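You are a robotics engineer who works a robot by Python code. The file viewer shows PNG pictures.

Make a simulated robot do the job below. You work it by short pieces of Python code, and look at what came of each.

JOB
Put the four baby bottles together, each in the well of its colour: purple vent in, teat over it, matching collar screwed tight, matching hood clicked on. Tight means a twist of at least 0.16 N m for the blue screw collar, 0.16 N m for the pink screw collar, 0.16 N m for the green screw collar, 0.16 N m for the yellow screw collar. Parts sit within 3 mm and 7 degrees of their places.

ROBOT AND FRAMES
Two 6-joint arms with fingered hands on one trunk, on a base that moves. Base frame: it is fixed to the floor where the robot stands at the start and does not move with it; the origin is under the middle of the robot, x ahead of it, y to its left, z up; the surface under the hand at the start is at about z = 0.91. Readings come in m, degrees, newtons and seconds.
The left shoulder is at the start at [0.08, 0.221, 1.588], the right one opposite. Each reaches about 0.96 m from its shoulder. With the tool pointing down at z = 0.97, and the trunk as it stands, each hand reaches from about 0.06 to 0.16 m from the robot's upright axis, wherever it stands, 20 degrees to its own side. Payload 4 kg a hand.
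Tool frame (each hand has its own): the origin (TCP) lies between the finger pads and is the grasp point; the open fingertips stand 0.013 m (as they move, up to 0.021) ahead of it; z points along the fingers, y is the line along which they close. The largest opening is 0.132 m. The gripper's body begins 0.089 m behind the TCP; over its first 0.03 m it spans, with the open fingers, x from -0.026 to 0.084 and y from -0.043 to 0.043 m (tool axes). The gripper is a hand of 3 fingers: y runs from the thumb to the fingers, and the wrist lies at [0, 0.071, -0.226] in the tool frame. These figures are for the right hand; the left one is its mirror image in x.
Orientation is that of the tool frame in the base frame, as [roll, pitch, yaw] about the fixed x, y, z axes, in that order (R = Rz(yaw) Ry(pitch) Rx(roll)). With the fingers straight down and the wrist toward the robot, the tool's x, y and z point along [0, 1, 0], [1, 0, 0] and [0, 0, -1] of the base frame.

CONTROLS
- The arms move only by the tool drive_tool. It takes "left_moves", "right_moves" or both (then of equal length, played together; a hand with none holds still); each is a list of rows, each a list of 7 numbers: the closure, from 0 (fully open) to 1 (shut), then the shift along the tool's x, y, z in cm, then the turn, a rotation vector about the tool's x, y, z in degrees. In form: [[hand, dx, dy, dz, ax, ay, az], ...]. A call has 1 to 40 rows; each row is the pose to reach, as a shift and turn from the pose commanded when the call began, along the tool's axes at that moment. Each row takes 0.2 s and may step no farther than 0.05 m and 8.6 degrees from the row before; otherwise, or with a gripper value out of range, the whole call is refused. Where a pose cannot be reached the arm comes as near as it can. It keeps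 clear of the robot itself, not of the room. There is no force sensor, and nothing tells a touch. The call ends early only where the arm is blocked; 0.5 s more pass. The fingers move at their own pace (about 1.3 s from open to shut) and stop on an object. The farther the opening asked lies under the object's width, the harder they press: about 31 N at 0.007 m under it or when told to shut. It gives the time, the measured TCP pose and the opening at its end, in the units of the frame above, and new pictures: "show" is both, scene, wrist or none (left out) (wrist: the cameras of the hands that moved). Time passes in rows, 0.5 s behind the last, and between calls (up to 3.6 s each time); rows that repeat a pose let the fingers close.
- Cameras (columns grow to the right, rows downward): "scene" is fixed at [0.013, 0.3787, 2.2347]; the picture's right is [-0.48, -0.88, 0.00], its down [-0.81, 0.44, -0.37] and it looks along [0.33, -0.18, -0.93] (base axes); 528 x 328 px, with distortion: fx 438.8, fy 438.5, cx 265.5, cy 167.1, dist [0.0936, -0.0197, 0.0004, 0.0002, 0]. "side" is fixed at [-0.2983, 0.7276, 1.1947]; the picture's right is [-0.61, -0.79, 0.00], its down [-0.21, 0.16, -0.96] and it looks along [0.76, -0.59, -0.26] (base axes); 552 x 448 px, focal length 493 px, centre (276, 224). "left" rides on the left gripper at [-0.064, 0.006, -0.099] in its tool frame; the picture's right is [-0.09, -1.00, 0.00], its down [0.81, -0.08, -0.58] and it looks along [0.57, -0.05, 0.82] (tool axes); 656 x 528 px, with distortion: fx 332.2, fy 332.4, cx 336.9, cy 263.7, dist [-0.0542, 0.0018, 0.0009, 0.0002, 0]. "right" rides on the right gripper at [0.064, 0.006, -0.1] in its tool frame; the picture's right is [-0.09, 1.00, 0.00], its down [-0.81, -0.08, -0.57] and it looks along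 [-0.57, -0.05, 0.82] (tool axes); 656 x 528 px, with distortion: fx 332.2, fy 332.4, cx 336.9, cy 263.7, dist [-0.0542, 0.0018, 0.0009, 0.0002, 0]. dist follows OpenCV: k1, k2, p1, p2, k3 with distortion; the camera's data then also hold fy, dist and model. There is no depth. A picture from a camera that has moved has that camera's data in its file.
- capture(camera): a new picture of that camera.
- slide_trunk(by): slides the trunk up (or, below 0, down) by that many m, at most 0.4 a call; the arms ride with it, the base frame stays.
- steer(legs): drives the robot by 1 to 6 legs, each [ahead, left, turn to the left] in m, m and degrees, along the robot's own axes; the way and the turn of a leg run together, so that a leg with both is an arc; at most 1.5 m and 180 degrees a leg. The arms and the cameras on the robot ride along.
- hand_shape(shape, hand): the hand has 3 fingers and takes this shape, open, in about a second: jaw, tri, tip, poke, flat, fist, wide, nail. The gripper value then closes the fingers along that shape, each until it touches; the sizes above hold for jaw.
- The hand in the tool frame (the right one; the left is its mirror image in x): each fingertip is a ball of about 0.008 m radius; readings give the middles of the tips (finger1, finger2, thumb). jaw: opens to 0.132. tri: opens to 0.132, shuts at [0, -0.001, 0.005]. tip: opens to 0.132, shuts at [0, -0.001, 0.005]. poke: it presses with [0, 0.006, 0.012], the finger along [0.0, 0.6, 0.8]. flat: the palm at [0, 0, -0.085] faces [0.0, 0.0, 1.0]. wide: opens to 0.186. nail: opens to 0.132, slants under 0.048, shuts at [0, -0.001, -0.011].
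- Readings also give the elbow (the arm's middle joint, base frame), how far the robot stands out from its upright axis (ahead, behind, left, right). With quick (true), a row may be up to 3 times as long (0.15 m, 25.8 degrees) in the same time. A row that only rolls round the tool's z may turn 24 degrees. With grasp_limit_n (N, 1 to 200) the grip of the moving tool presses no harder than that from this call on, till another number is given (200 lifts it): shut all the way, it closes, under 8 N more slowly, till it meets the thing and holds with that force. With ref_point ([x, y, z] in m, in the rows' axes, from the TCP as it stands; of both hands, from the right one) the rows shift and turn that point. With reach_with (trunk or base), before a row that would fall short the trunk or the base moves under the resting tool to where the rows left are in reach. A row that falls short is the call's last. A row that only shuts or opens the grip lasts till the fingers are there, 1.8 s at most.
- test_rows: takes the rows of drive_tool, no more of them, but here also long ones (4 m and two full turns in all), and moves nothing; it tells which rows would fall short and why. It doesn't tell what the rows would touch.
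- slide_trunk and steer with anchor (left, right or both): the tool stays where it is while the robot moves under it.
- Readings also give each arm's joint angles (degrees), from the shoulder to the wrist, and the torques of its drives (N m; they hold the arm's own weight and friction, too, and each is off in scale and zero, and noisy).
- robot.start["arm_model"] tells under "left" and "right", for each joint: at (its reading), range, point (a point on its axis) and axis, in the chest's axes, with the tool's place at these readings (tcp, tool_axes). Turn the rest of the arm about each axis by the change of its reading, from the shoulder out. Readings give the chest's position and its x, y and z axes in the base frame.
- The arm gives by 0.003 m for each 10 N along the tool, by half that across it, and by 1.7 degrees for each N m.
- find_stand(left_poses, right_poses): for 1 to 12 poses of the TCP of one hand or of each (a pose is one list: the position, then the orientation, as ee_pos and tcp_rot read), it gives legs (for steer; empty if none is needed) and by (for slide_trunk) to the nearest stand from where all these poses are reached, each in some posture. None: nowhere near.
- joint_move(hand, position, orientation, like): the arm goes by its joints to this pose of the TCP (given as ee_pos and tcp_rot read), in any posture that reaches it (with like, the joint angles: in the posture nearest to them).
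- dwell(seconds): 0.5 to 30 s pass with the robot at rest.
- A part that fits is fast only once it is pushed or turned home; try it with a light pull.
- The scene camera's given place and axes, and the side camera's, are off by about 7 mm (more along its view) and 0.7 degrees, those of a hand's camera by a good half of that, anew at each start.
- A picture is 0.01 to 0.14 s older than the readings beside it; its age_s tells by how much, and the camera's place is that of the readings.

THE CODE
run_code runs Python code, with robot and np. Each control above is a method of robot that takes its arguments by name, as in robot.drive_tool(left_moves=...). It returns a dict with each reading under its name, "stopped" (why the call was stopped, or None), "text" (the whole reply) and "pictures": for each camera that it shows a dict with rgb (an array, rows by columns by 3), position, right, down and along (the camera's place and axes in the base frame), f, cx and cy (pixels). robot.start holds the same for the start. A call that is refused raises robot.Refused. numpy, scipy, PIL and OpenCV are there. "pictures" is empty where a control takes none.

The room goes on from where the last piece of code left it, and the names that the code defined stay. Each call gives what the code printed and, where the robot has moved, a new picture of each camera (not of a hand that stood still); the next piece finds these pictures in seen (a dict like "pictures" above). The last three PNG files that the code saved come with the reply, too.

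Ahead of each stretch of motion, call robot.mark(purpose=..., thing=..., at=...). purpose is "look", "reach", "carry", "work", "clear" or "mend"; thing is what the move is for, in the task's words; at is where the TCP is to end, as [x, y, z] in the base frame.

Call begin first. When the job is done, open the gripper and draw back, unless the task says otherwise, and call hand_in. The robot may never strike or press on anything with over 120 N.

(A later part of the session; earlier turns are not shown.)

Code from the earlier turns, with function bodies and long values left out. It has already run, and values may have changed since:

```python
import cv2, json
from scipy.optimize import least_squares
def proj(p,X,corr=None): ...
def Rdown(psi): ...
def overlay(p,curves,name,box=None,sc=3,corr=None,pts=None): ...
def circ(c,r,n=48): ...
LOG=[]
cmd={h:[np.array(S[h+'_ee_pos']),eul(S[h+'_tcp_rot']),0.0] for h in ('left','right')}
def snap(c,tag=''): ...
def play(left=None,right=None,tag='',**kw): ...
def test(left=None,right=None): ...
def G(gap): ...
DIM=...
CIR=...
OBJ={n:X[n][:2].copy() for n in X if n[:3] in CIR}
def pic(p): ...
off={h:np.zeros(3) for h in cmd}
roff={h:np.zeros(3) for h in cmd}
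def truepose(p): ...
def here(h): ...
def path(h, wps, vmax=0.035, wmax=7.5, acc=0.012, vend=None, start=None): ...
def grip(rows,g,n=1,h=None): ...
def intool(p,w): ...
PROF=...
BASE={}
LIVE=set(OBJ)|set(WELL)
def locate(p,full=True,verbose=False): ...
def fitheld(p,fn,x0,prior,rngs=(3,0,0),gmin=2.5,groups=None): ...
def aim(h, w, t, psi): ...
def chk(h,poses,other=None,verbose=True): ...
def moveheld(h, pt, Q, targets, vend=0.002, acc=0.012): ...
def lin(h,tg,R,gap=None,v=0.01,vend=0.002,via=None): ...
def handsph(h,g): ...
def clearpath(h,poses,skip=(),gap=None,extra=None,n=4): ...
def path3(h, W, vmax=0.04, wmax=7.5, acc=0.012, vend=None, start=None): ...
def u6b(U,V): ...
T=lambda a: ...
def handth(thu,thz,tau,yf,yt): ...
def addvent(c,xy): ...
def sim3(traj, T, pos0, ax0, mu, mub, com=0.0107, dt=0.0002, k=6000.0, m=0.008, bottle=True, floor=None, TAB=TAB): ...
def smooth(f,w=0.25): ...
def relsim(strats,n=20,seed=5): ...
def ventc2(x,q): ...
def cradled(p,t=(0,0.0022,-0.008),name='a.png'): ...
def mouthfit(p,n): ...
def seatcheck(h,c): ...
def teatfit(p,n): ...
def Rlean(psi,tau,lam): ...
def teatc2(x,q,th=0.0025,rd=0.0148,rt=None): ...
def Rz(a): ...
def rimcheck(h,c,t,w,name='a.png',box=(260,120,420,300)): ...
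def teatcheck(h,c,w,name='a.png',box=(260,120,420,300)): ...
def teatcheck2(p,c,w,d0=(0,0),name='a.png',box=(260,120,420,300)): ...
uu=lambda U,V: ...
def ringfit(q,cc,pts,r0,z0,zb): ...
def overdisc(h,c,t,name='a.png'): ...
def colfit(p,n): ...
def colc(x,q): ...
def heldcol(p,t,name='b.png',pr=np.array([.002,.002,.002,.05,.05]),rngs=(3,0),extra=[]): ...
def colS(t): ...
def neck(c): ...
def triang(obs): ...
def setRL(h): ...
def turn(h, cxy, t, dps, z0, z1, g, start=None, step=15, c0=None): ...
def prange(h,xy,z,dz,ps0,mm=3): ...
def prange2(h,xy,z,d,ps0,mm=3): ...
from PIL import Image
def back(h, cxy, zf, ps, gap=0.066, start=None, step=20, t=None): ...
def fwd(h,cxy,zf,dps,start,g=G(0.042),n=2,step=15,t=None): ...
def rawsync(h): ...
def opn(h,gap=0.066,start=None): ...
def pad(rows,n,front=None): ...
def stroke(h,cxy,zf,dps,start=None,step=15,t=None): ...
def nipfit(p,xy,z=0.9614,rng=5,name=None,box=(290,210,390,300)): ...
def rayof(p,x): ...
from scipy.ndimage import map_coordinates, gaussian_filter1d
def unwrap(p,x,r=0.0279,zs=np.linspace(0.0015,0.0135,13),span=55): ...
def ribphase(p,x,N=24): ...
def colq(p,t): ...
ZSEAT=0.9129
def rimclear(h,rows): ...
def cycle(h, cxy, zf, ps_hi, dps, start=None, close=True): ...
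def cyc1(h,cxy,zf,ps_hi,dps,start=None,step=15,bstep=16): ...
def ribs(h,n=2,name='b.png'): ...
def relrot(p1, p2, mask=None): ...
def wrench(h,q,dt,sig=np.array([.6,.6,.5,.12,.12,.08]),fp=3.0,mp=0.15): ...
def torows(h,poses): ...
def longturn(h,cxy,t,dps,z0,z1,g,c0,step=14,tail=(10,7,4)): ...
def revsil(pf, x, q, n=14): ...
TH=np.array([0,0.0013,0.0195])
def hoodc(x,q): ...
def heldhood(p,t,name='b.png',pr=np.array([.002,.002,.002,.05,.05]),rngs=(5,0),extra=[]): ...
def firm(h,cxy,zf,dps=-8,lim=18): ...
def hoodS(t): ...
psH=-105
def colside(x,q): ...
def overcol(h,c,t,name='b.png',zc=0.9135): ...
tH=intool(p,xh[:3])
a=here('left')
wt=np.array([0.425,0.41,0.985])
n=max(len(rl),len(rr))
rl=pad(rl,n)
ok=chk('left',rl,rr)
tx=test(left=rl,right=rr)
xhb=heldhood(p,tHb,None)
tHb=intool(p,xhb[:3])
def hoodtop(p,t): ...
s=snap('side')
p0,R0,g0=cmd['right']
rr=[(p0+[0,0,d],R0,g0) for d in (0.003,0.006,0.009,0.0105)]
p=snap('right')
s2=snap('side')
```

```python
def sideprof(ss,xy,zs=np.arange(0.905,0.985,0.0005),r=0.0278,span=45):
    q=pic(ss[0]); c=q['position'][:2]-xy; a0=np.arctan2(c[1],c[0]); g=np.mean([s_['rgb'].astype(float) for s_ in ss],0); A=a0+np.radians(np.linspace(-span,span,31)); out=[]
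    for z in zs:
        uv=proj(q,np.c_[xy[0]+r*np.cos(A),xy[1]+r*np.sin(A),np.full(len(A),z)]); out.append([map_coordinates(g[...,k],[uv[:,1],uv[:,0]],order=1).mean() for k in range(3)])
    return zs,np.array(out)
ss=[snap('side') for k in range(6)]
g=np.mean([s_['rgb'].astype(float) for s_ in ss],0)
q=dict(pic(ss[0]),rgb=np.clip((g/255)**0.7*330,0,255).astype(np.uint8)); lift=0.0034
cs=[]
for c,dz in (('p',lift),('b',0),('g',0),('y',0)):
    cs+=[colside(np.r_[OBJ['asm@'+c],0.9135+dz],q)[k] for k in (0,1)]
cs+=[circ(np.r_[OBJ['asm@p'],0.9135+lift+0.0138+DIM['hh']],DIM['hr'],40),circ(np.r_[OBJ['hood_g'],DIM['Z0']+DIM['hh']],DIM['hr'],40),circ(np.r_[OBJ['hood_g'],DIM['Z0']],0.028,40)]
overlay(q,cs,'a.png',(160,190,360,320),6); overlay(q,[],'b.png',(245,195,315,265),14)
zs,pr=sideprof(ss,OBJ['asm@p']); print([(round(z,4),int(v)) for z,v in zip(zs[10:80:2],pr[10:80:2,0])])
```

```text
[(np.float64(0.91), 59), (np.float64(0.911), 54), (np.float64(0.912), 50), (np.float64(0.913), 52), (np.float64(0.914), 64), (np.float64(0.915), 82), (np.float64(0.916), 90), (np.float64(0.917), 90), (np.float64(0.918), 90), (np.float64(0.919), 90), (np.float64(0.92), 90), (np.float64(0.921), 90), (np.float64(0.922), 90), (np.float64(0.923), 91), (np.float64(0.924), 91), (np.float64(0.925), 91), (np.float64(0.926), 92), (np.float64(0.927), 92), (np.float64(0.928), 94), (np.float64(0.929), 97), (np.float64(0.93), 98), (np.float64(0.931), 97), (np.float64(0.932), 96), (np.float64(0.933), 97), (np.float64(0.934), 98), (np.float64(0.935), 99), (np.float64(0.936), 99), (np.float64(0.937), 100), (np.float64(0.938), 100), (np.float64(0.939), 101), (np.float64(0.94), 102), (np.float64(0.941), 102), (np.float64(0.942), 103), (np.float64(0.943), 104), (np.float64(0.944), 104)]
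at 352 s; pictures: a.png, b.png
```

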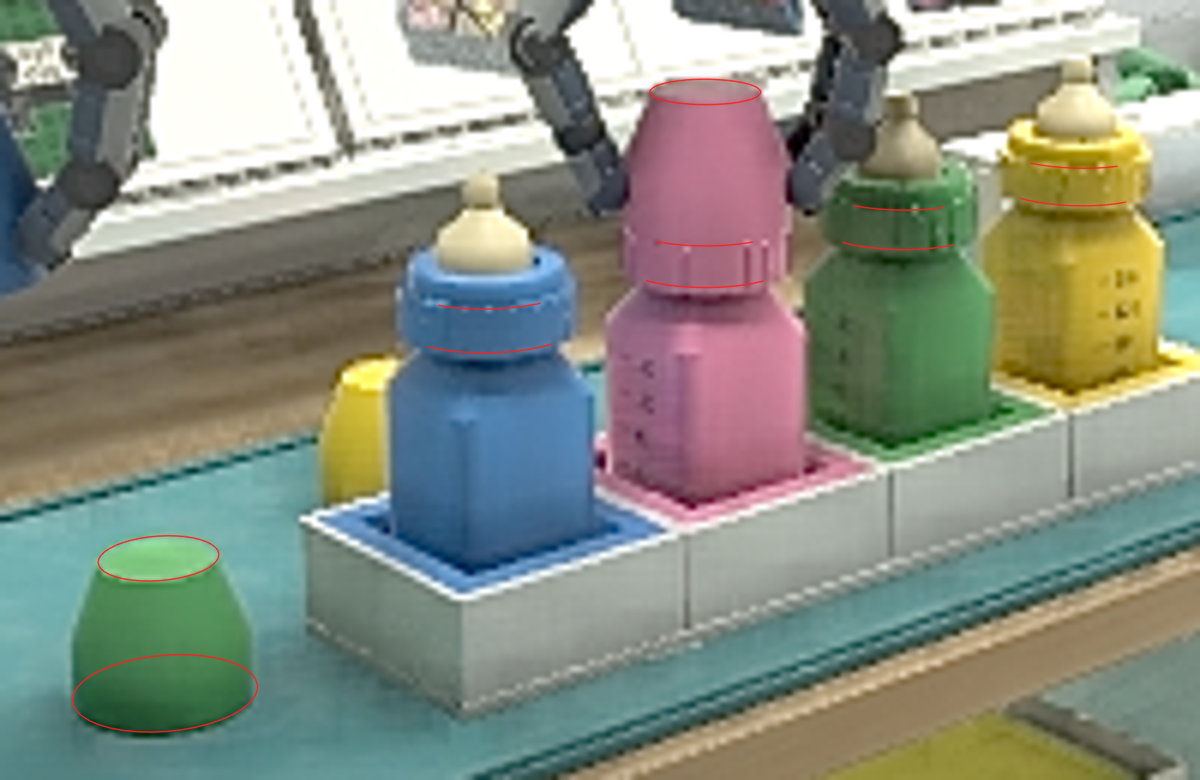

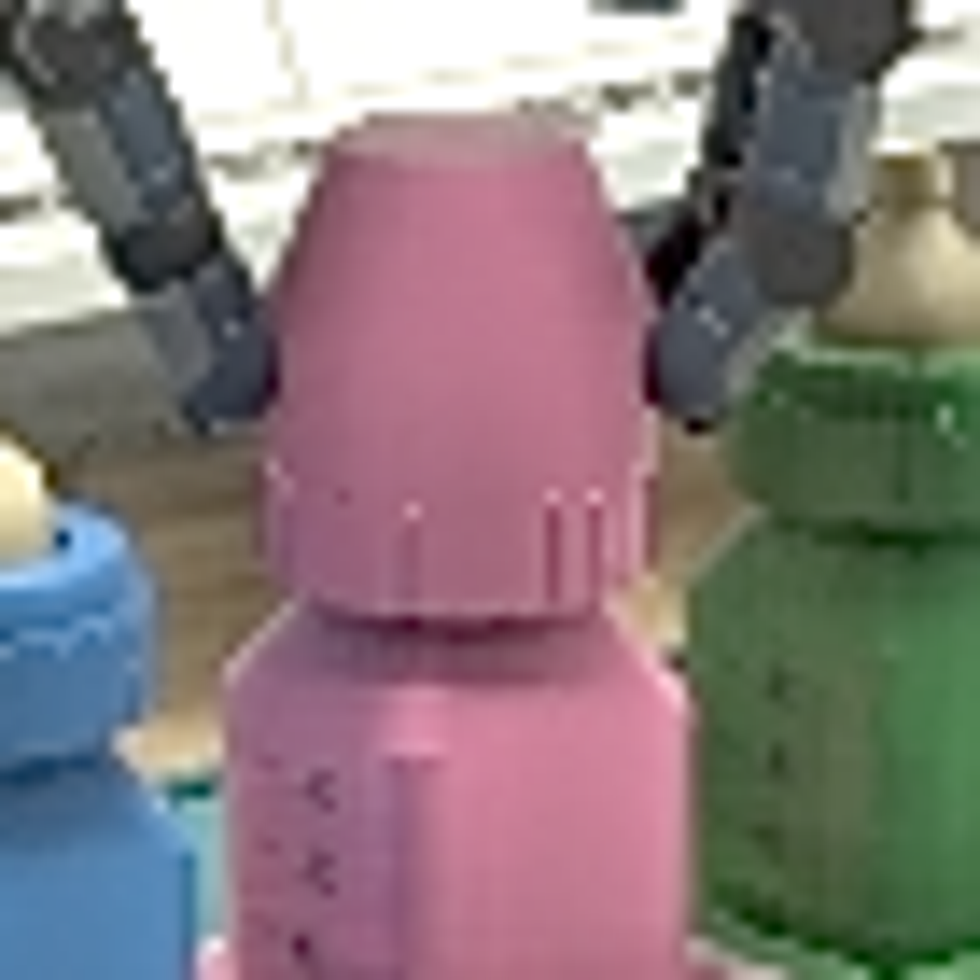

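```python
PROF['fin']=[(0,0.0279),(0.032,0.028),(0.039,0.0263),(0.059,0.0182)]
for k_ in ('fin',): CIR[k_]=[('fh','hr')]
DIM['fh']=0.9284+DIM['hh']-ZSEAT
def finish(c,xy):
    LIVE.discard('asm@'+c); OBJ['fin@'+c]=np.array(xy[:2]); BASE['fin@'+c]=('as',); LIVE.add('fin@'+c)
finish('p',OBJ['asm@p'])
off['right']=np.array([-0.004,-0.0018,0.0025]); p0,R0,g0=cmd['right']
dn=[(p0+[0,0,-0.0025],R0,g0),(p0+[0,0,-0.0045],R0,g0)]; o1=dn+opn('right',0.068,start=dn[-1]); a=o1[-1][0]+off['right']; rest=np.array([0.40,-0.30,1.04])
rr=o1+path3('right',[(np.r_[a[:2],1.03],Rdown(-115),G(0.068),0.035,0.03),(rest,Rdown(-110),G(0.068),0,0.04)],vmax=0.04,start=o1[-1])
sv=cmd['right']; cmd['right']=list(o1[-1]); c1=clearpath('right',rr[3:]); cmd['right']=sv
off['left']=np.array([-0.001,-0.001,0.0003]); psL=-163; hv=aim('left',np.r_[OBJ['asm@b'],0.947],tHb,psL)
rl0=path('left',[(np.r_[hv[:2],1.008],psL,None,0.018,0.03),(hv,psL,None,0,0.010)],vmax=0.03)
c2=clearpath('left',rl0,extra=hoodS(tHb),gap=0.049); print(len(rr),len(rl0))
rl=[tuple(cmd['left'])]*6+rl0; n=max(len(rl),len(rr)); rl=pad(rl,n); rr=pad(rr,n); ok=chk('left',rl,rr) and chk('right',rr,rl); tx=test(left=rl,right=rr); print(tx); assert ok and 'every row' in tx and min(c1,c2)>0.004
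robot.mark(purpose='carry',thing='blue hood',at=[float(v) for v in hv])
r=play(left=rl,right=rr,tag='hood_b hover, right clear')
p,xh,xc=overcol('left','b',tHb)
```

```text
clear mm [('fin@p', 6.5), ('asm@g', 16.8), ('obs@p', 22.5), ('asm@b', 22.5)]
clear mm [('asm@b', 11.8), ('obs@b', 24.3), ('fin@p', 32.8), ('obs@p', 46.9)]
20 11
left 20 rows; joint margin 13 at 13 arm gap 0.135 q end [  -2.  -14.    0.  110.  -14.  -58. -158.]
right 20 rows; joint margin 7 at 19 arm gap 0.135 q end [  25.   -6.    0.  115.   42. -108.   99.]
every row is in reach
left fingertips at the last pose, as now bent (base frame): [[0.4, 0.232, 0.961], [0.407, 0.209, 0.961], [0.464, 0.239, 0.963]]
right fingertips at the last pose, as now bent (base frame): [[0.4, -0.335, 1.034], [0.378, -0.326, 1.034], [0.411, -0.27, 1.035]]
left pos [0.4339 0.2296 0.966 ] psi -163.30 err mm [-0.4 -1.5  0.4] deg [ 0.27  0.04 -0.13] gap 0.0484 q [-2.5, -14.7, 0.0, 110.5, -14.5, -58.1, -157.4] tq [0.2, 3.77, 0.09, 8.7, -0.2, 0.59, -0.2]
right pos [ 0.3993 -0.2999  1.0404] psi -110.50 err mm [-4.7 -1.7  2.9] deg [ 0.05  0.1  -0.36] gap 0.0668 q [26.3, -6.9, 0.0, 115.9, 42.3, -108.3, 98.3] tq [-1.08, 7.43, 1.7, 7.24, 0.4, 0.18, 0.2]
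pic 243 PC [ 1.1  0.4 -1.2] [-0.2  -0.   -0.03] used ['asm@g', 'asm@y', 'fin@p', 'hole1', 'hole2', 'hole3', 'hood_g'] dropped []
left true [0.4348 0.2293 0.9645] off mm [ 0.6 -1.8 -1.1] rot [ 0.05  0.06 -0.14]
fit rms px [(0, 55, 0.23), (1, 34, 0.31)]
hood foot [0.4341 0.2287 0.946 ] tilt [ 0.3  -1.04] in tool [0.0004 0.0009 0.0186]
fit rms px [(0, 29, 0.34), (1, 28, 0.21)]
collar [0.433  0.2298 0.9136] hood rel collar mm [ 1.1 -1.1 18.5]
at 358 s; pictures: scene, right, left, side, b.png
```

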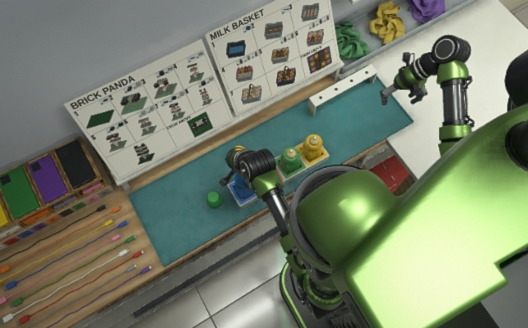

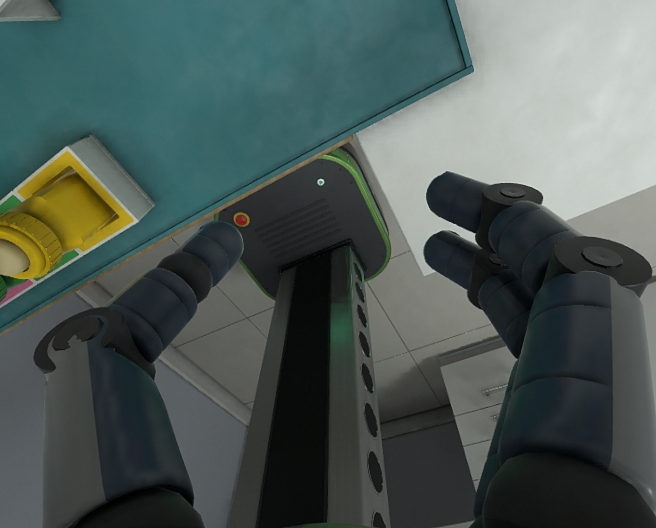

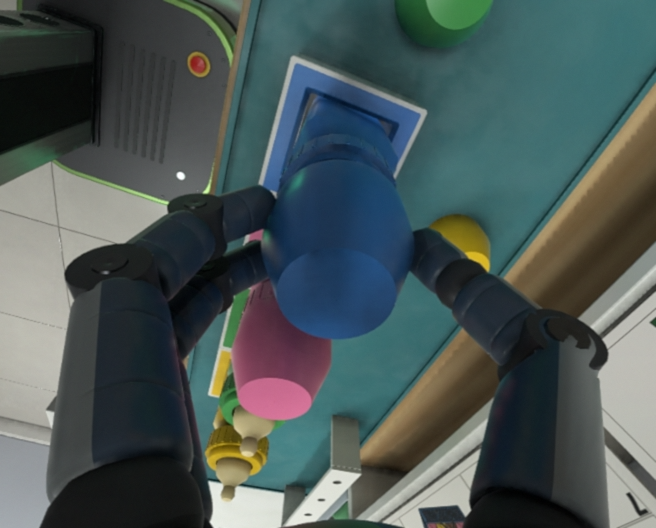

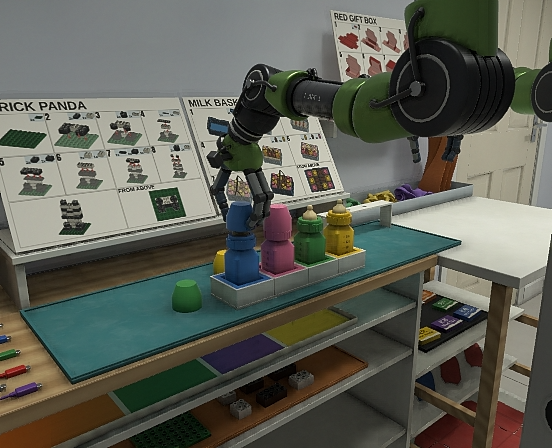

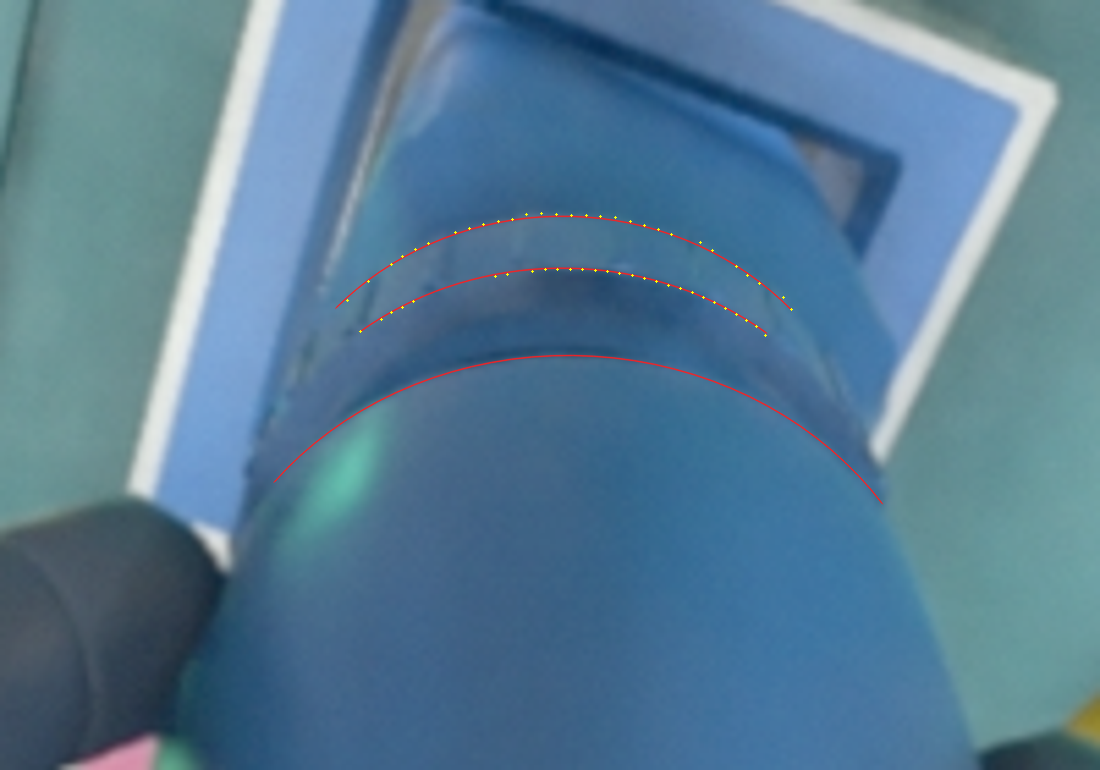

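```python
def hooddown(h,c,xh,xc,name):
    zs=xc[2]+0.0138; rows=moveheld(h,xh[:3],np.eye(3),[(np.r_[xc[:2],zs+0.011],0.003),(np.r_[xc[:2],zs+0.002],0.0016)],vend=0.001)
    robot.mark(purpose='carry',thing=name,at=[float(v) for v in rows[-1][0]+off[h]]); return play(**{h:rows},tag='hood down')
tHb=intool(p,xh[:3]); r=hooddown('left','b',xh,xc,'blue hood')
p,xh,xc=overcol('left','b',tHb); x0_=hoodtop(p,tHb); sA=snap('side')
```

```text
left pos [0.4328 0.2299 0.9496] psi -163.30 err mm [-0.4 -2.2  0.6] deg [ 0.27  0.04 -0.13] gap 0.0484 q [-2.1, -14.9, 0.0, 108.0, -14.7, -55.3, -157.0] tq [-0.05, 3.35, 0.1, 8.5, -0.53, 0.5, -0.16]
pic 244 PC [ 0.5  0.8 -0.9] [-0.19 -0.    0.02] used ['asm@g', 'fin@p', 'hole1', 'hole2', 'hood_g'] dropped []
left true [0.4334 0.2311 0.9482] off mm [ 0.2 -1.1 -0.8] rot [ 0.02 -0.01 -0.14]
fit rms px [(0, 49, 0.19), (1, 17, 0.47)]
hood foot [0.4326 0.2304 0.9298] tilt [ 0.01 -1.18] in tool [0.0004 0.0009 0.0184]
fit rms px [(0, 30, 0.34), (1, 19, 0.31)]
collar [0.4325 0.2302 0.9131] hood rel collar mm [0.1 0.3 2.9]
fit rms px [(0, 54, 0.25)]
244 foot by top circle [0.4318 0.2306 0.93  ] in tool [-0.      0.0017  0.0182] px centre [335.81 295.25]
at 360 s; pictures: scene, left, side, b.png
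```

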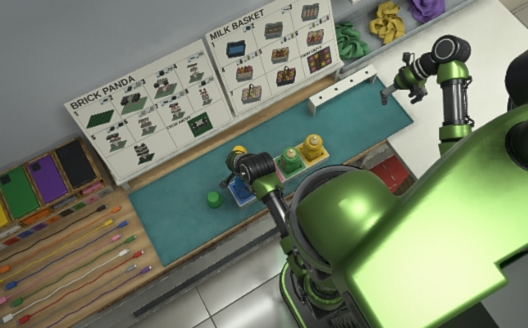

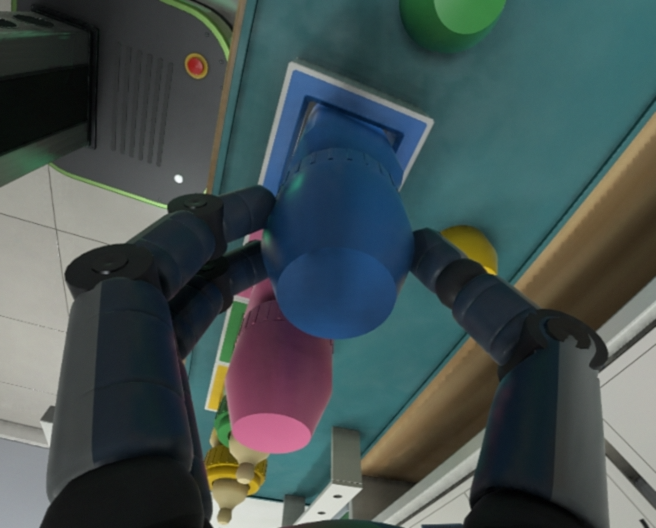

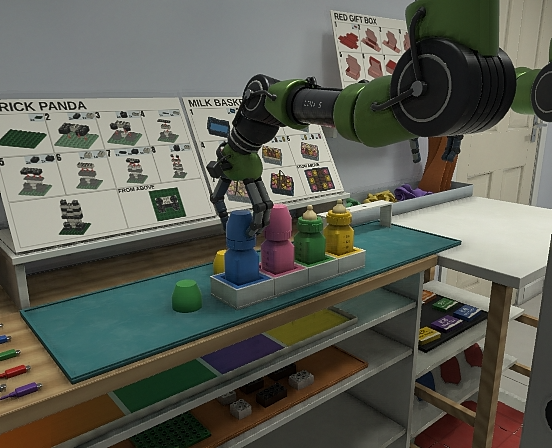

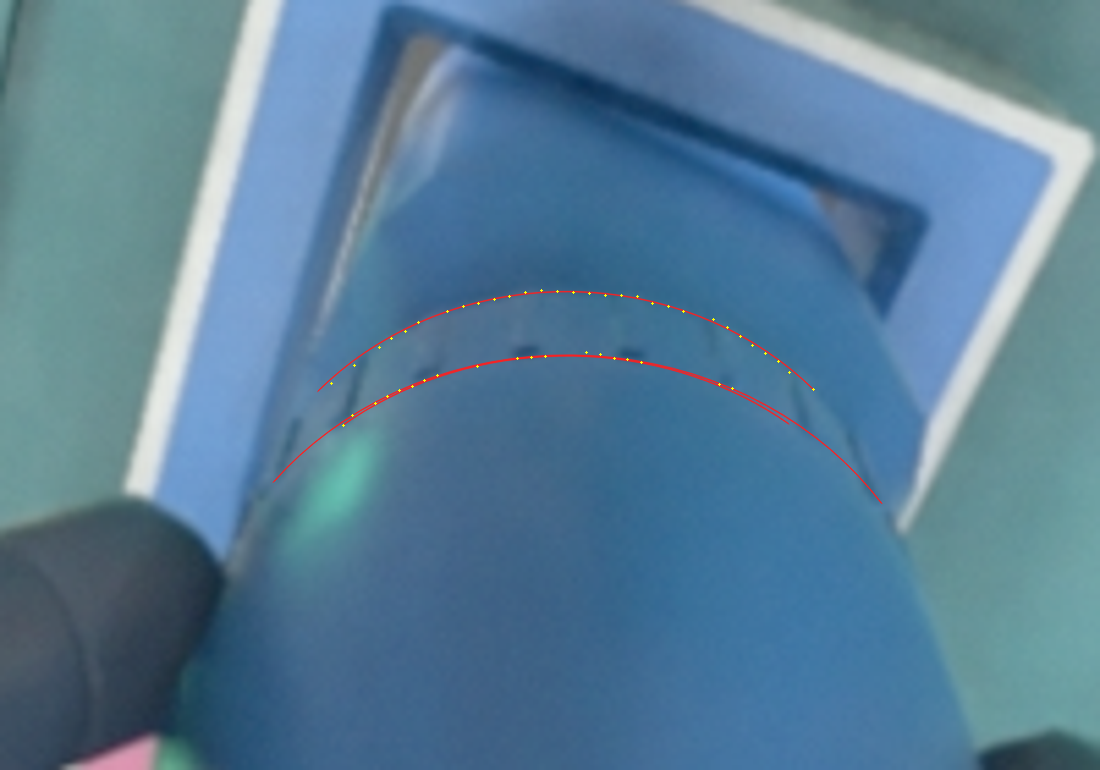

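```python
def presspull(h,name,dxy=(0,0),depth=0.0085,up=0.0025):
    p0,R0,g0=cmd[h]; ds=[0.001,0.0025,0.004,0.0055,0.007,depth,depth,depth,depth,0.0055,0.0025,-0.0005,-up]
    rows=[(p0+np.r_[np.array(dxy)*min(1,k/2),-d],R0,G(0.041)) for k,d in enumerate(ds,1)]
    robot.mark(purpose='work',thing=name,at=[float(v) for v in here(h)+[0,0,up]]); return play(**{h:rows},tag='press pull',grasp_limit_n=20)
def sidecmp(ss,box,name='b.png',sc=9):
    Image.fromarray(np.hstack([np.array(Image.fromarray(np.clip((q['rgb']/255.)**0.7*330,0,255).astype(np.uint8)).crop(box).resize(((box[2]-box[0])*sc,(box[3]-box[1])*sc),Image.BICUBIC)) for q in ss])).save(name)
def vshift(s1,s2,box):
    a,b=[cv2.cvtColor(q['rgb'],cv2.COLOR_RGB2GRAY).astype(np.float32) for q in (s1,s2)]; Y,X=np.mgrid[box[1]:box[3],box[0]:box[2]].astype(float)
    o=least_squares(lambda d:(map_coordinates(b,[Y+d[1],X+d[0]],order=3)-a[box[1]:box[3],box[0]:box[2]]).ravel(),[0,-1.0],diff_step=None); print('body shift px',np.round(o.x,2))
r=presspull('left','blue hood')
p=snap('left'); rawsync('left'); hoodtop(p,tHb); sB=snap('side'); sidecmp([sA,sB],(212,200,272,300)); vshift(sA,sB,(224,248,258,266))
```

```text
left pos [0.4327 0.2306 0.9514] psi -163.20 err mm [-0.5 -1.5 -0.1] deg [ 0.2  -0.08 -0.03] gap 0.0486 q [-2.2, -15.1, 0.0, 108.4, -14.8, -55.6, -156.8] tq [-0.68, 2.98, 0.22, 9.4, -0.26, 0.46, -0.25]
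left raw [0.4321 0.2305 0.9513] off [-1.1 -1.7 -0.2]
fit rms px [(0, 52, 0.21)]
246 foot by top circle [0.4312 0.2305 0.9334] in tool [-0.0002  0.0008  0.0179] px centre [339.04 295.39]
body shift px [-0.32 -0.8 ]
at 364 s; pictures: scene, side, b.png
```

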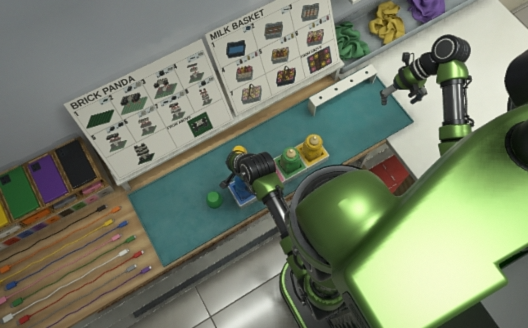

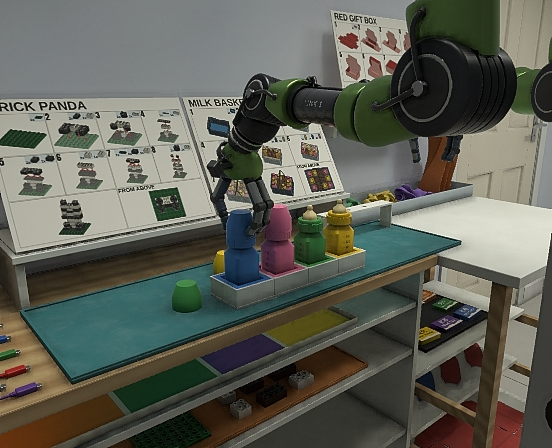

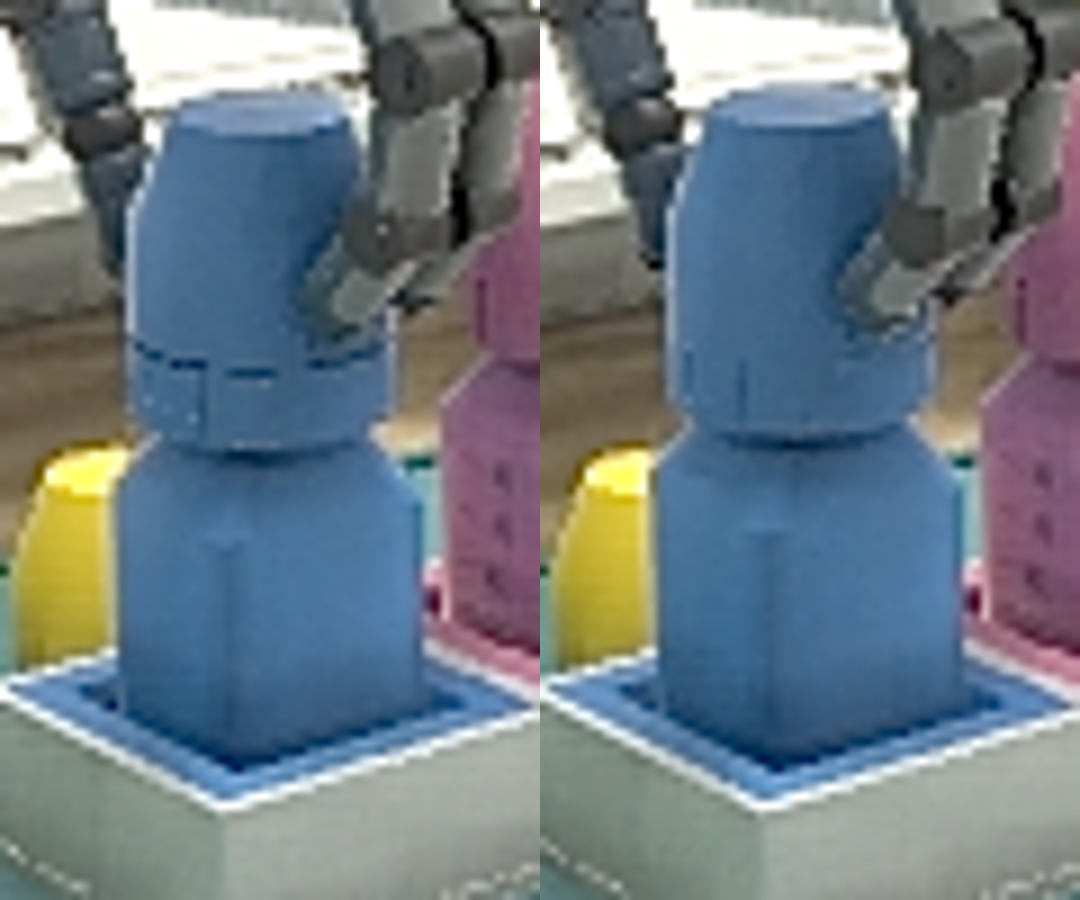

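```python
finish('b',OBJ['asm@b']); print(np.round(handsph('left',0.5),3)[-14:])
off['left']=np.array([-0.0008,-0.0013,0.0003]); roff['left']=np.radians([0.1,0,0]); p0,R0,g0=cmd['left']
def tohood(n,psH,ps_up,dz=0.0042,mid=(0,0),zt=1.02):
    p0,R0,g0=cmd['left']; dn=[(p0+[0,0,-dz*0.55],R0,g0),(p0+[0,0,-dz],R0,g0)]; o1=dn+opn('left',0.068,start=dn[-1]); a=o1[-1][0]+off['left']
    gH=aim('left',np.r_[OBJ[n],DIM['Z0']],TH,psH)
    rl=o1+path('left',[(np.r_[a[:2],zt],ps_up,0.068,0.028,0.03),(np.r_[gH[:2]+mid,zt],psH,0.067,0.045,0.04),(gH+[0,0,0.046],psH,0.066,0,0.03)],start=o1[-1])
    sv=cmd['left']; cmd['left']=list(o1[-1]); c1=clearpath('left',rl[3:],n=5); cmd['left']=list(rl[-1]); r2=lin('left',gH,Rdown(psH)); c2=clearpath('left',r2,skip=(n,)); cmd['left']=sv
    ok=chk('left',rl+r2); return rl,gH,ok and min(c1,c2)>0.004
for ps in (-125,-135,-145): print(ps); tohood('hood_g',ps,-158)
```

```text
[[ 0.    -0.051 -0.021  0.011]
 [ 0.    -0.053 -0.028  0.012]
 [ 0.    -0.056 -0.036  0.012]
 [ 0.    -0.058 -0.044  0.012]
 [ 0.    -0.051 -0.055  0.012]
 [ 0.    -0.044 -0.066  0.012]
 [ 0.    -0.037 -0.077  0.012]
 [ 0.     0.018 -0.114  0.028]
 [ 0.    -0.018 -0.114  0.028]
 [ 0.     0.    -0.114  0.028]
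 [-0.066  0.006 -0.106  0.019]
 [-0.045  0.006 -0.115  0.012]
 [ 0.     0.03  -0.17   0.042]
 [ 0.     0.071 -0.226  0.055]]
-125
clear mm [('fin@b', 6.6), ('obs@b', 14.9), ('hood_g', 20.4), ('wells', 22.8), ('fin@p', 40.9)]
clear mm [('wells', 1.8), ('mat', 6.4), ('obs@b', 11.4), ('fin@b', 14.4)]
left 23 rows; joint margin 14 at 0 arm gap 0.287 q end [  10.   -1.    0.   73.  -37.  -49. -116.]
-135
clear mm [('fin@b', 6.6), ('obs@b', 18.9), ('hood_g', 20.4), ('wells', 24.8), ('fin@p', 40.9)]
clear mm [('wells', 5.9), ('mat', 6.4), ('obs@b', 16.0), ('fin@b', 18.8)]
left 22 rows; joint margin 14 at 0 arm gap 0.287 q end [  11.   -2.    0.   75.  -32.  -43. -129.]
-145
clear mm [('fin@b', 6.6), ('hood_g', 20.4), ('obs@b', 22.8), ('wells', 27.8), ('fin@p', 40.9)]
clear mm [('mat', 6.5), ('wells', 11.4), ('obs@b', 22.8), ('fin@b', 25.5)]
left 22 rows; joint margin 14 at 0 arm gap 0.286 q end [  13.   -3.    0.   76.  -23.  -37. -144.]
at 364 s; pictures: none, as the robot has not moved
```

```python
psH=-150; rl,gH,ok=tohood('hood_g',psH,-160); tx=test(left=rl); assert ok and 'every row' in tx
robot.mark(purpose='reach',thing='green hood',at=[float(v) for v in gH])
r=play(left=rl,tag='to hood_g',grasp_limit_n=12)
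p=snap('left'); locate(p,False); wh=colfit(p,'hood_g')
```

```text
clear mm [('fin@b', 6.6), ('hood_g', 20.4), ('obs@b', 22.8), ('wells', 29.7), ('fin@p', 41.1)]
clear mm [('mat', 6.5), ('wells', 14.7), ('obs@b', 26.8), ('fin@b', 29.5)]
left 22 rows; joint margin 9 at 9 arm gap 0.285 q end [  14.   -3.    0.   76.  -17.  -35. -153.]
left pos [0.4604 0.3348 0.8743] psi -149.90 err mm [ 0.3 -1.   0.2] deg [-0.17  0.07  0.1 ] gap 0.0669 q [13.8, -6.7, 0.0, 88.0, -15.0, -43.5, -156.3] tq [-0.09, 5.19, 0.23, 8.43, -0.32, 0.56, -0.19]
pic 248 PC [-0.7 -0.5  0.3] [0.2  0.02 0.08] used ['hood_g', 'hood_y'] dropped []
left true [0.4594 0.3335 0.8753] off mm [-0.8 -2.2  1.2] rot [0.1  0.11 0.18]
hood_g seen at [0.4582 0.3338] pts [57] rms 0.19 map [0.4582 0.3338]
at 368 s; pictures: scene, left, side
```

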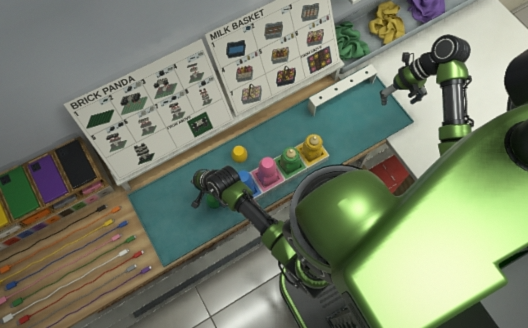

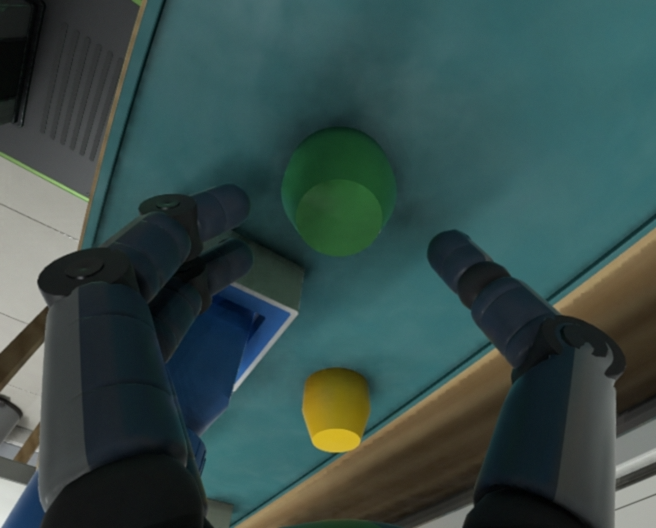

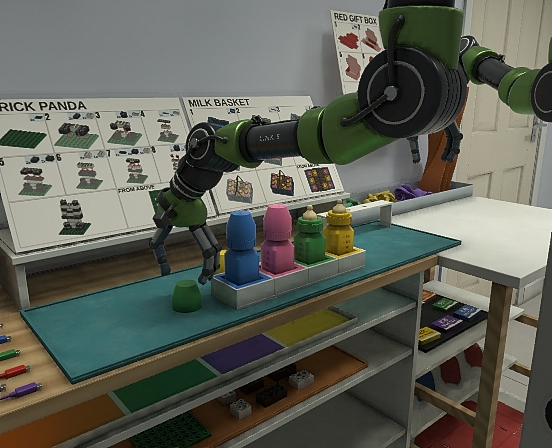

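```python
def takehood(n,wh,psH,name,bias=(0,-0.0008,0)):
    gH=aim('left',np.r_[wh[:2],DIM['Z0']],TH,psH)+bias; rl=lin('left',gH,Rdown(psH),v=0.009,via=0.4); rl=grip(rl+[rl[-1]],G(0.042))
    robot.mark(purpose='reach',thing=name,at=[float(v) for v in gH]); play(left=rl,tag='grip '+n)
    p=snap('left'); LIVE.discard(n); rawsync('left'); x=heldhood(p,TH,'a.png'); return intool(p,x[:3])
tHg=takehood('hood_g',wh,psH,'green hood')
off['left']=np.array([-0.0005,-0.001,0.0004]); a=here('left'); psL=-180; hv=aim('left',np.r_[OBJ['asm@g'],0.947],tHg,psL)
rl=path('left',[(np.r_[a[:2]+[0.003,0],1.025],-148,None,0.05,0.034),(np.r_[hv[:2],1.025],psL,None,0.025,0.036),(hv,psL,None,0,0.012)],vmax=0.036)
print(len(rl)); clearpath('left',rl,extra=hoodS(tHg),gap=0.049,n=6); chk('left',rl)
```

```text
left pos [0.4593 0.3345 0.8282] psi -149.90 err mm [-0.8 -1.4  1. ] deg [-0.08  0.23  0.28] gap 0.0481 q [14.1, -4.3, 0.0, 77.5, -17.7, -35.5, -153.0] tq [-0.33, 6.2, 0.05, 8.24, -0.28, 0.52, -0.18]
left raw [0.4591 0.3347 0.8282] off [-1.  -1.2  1. ]
fit rms px [(0, 58, 0.2), (1, 36, 0.38)]
hood foot [0.458  0.3332 0.8088] tilt [ 0.53 -0.11] in tool [0.0008 0.0017 0.0194]
20
clear mm [('mat', 2.4), ('asm@g', 11.8), ('wells', 18.1), ('obs@g', 24.1), ('obs@b', 28.1), ('fin@b', 30.1)]
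left 20 rows; joint margin 11 at 6 arm gap 0.24 q end [ -29.   -7.    0.  104.  -21.  -62. -147.]
at 371 s; pictures: scene, left, side, a.png
```

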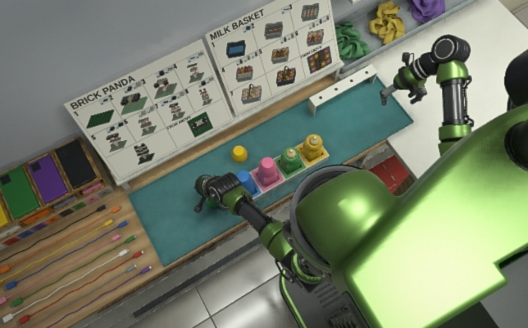

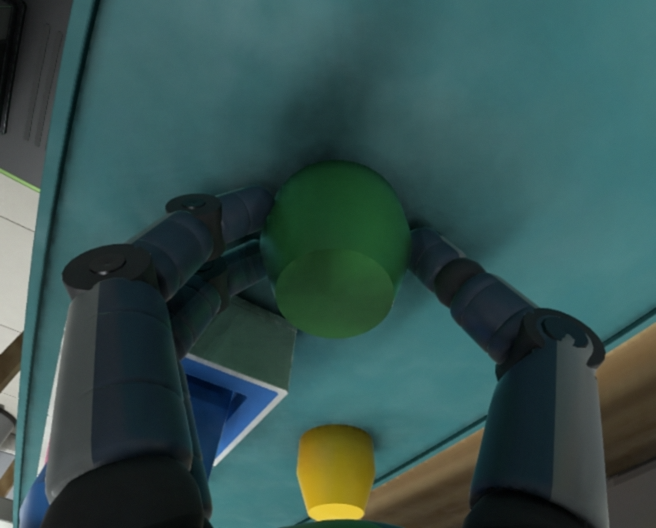

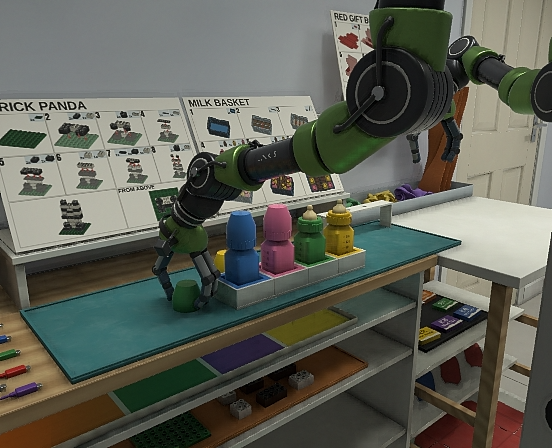

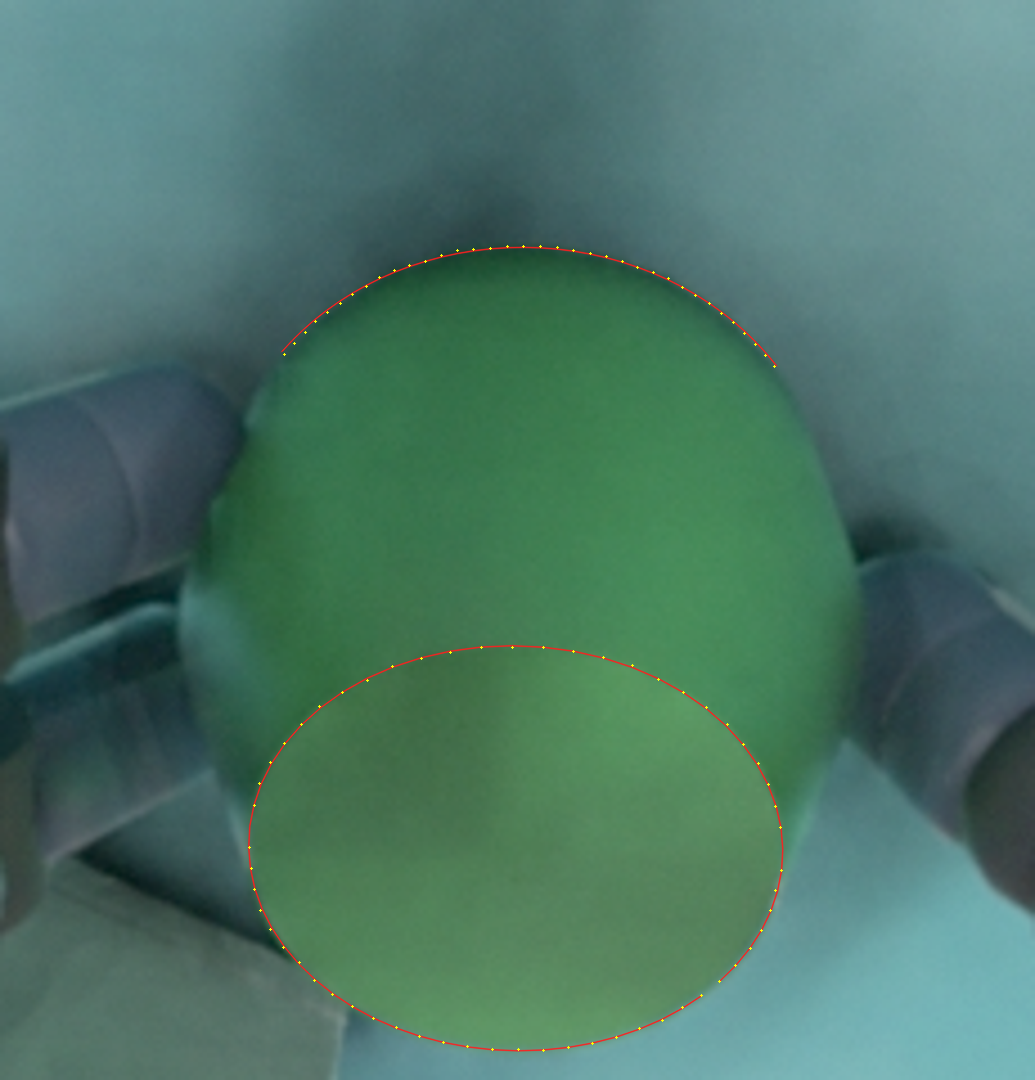

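```python
assert 'every row' in test(left=rl)
robot.mark(purpose='carry',thing='green hood',at=[float(v) for v in hv])
r=play(left=rl,tag='hood_g hover')
p,xh,xc=overcol('left','g',tHg)
```

```text
left pos [0.4399 0.0549 0.9656] psi -179.80 err mm [-1.1 -0.8 -0.4] deg [0.3  0.01 0.38] gap 0.048 q [-30.1, -7.5, 0.0, 104.1, -21.6, -62.3, -145.7] tq [-0.06, 5.62, 0.04, 8.76, -0.42, 0.53, -0.14]
pic 250 PC [-0.5  0.1 -0.6] [ 0.04 -0.13 -0.03] used ['asm@y', 'hole1', 'hole2', 'hole3', 'hole4'] dropped []
left true [0.44   0.0543 0.9646] off mm [-1.1 -1.4 -1.4] rot [ 0.3  -0.14  0.33]
fit rms px [(0, 56, 0.21), (1, 29, 0.32)]
hood foot [0.4386 0.0536 0.9452] tilt [ 0.68 -1.13] in tool [0.0008 0.0015 0.0194]
fit rms px [(0, 32, 0.4), (1, 29, 0.38)]
collar [0.4387 0.0535 0.9137] hood rel collar mm [-0.1  0.1 17.7]
at 375 s; pictures: scene, left, side, b.png
```

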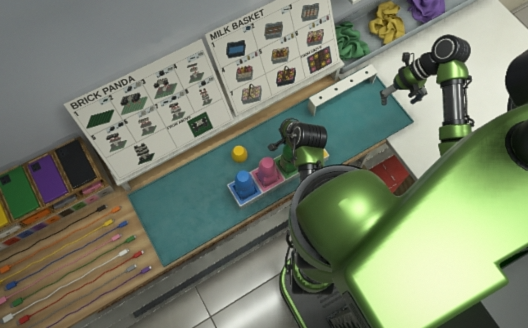

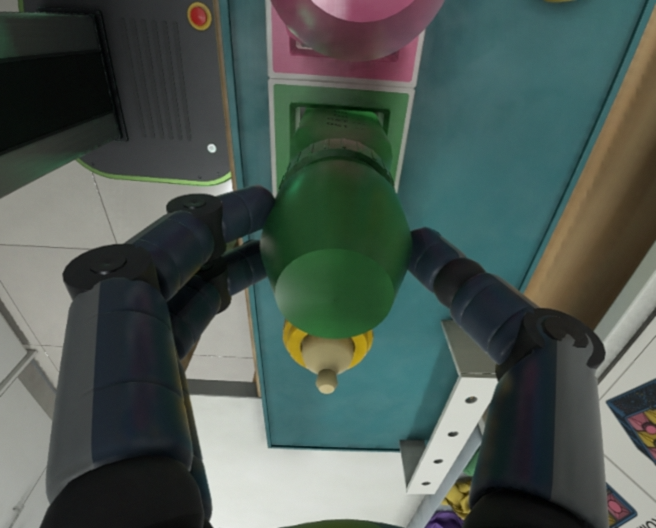

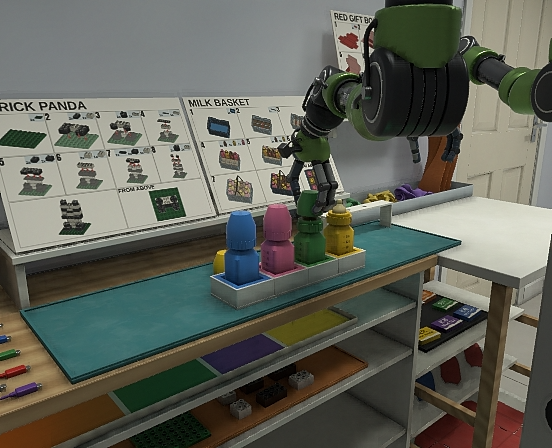

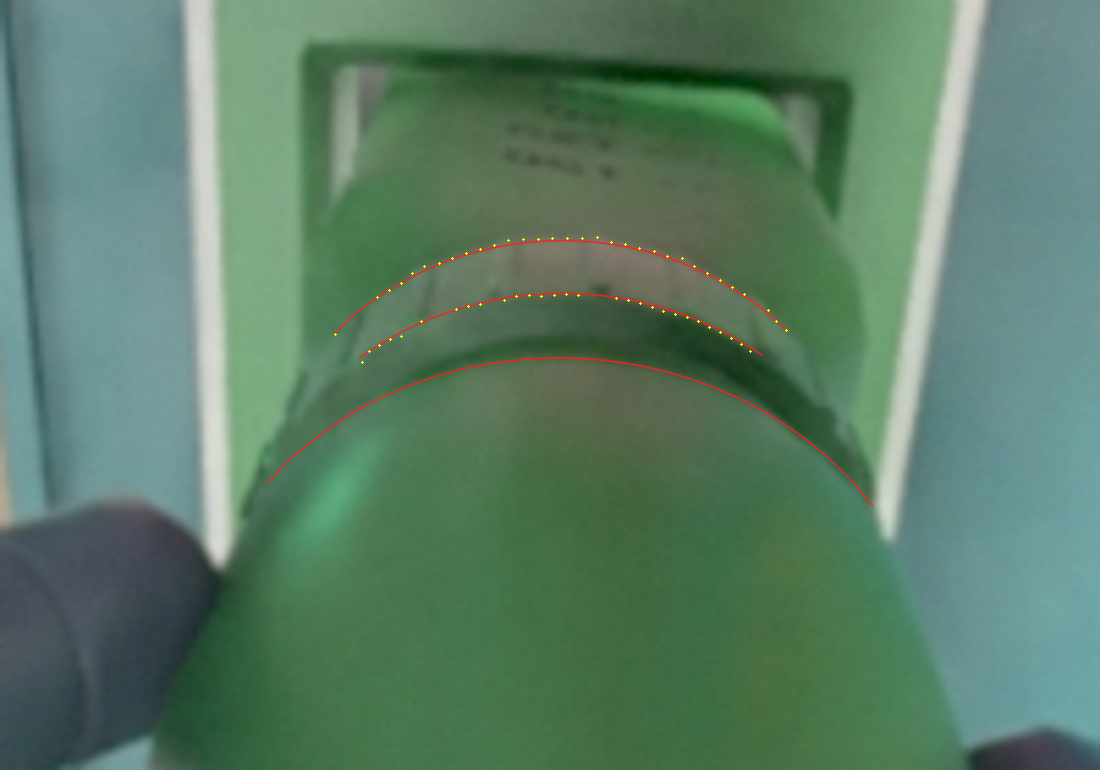

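```python
tHg=intool(p,xh[:3]); r=hooddown('left','g',xh,xc,'green hood')
p,xh,xc=overcol('left','g',tHg); x0_=hoodtop(p,tHg); sA=snap('side'); pA=p
```

```text
left pos [0.4427 0.0544 0.9508] psi -179.90 err mm [ 1.6 -1.2  0.5] deg [0.3  0.01 0.28] gap 0.048 q [-30.0, -7.3, 0.0, 101.3, -22.1, -59.9, -144.7] tq [-0.11, 5.97, 0.2, 8.54, -0.48, 0.56, -0.16]
pic 251 PC [-1.3 -0.8 -1.7] [-0.07 -0.1   0.07] used ['asm@y', 'hole1', 'hole2', 'hole3', 'hole4'] dropped []
left true [0.4412 0.0539 0.9487] off mm [ 0.1 -1.7 -1.6] rot [ 0.24 -0.    0.35]
fit rms px [(0, 56, 0.23), (1, 19, 0.85)]
hood foot [0.4398 0.0529 0.9295] tilt [ 0.09 -0.96] in tool [0.001  0.0015 0.0192]
fit rms px [(0, 32, 0.74), (1, 24, 0.69)]
collar [0.4392 0.0543 0.9178] hood rel collar mm [ 0.6 -1.4 -2.1]
fit rms px [(0, 55, 0.27)]
251 foot by top circle [0.4391 0.0529 0.9296] in tool [0.001  0.0022 0.0191] px centre [334.04 295.45]
at 377 s; pictures: scene, left, side, b.png
```

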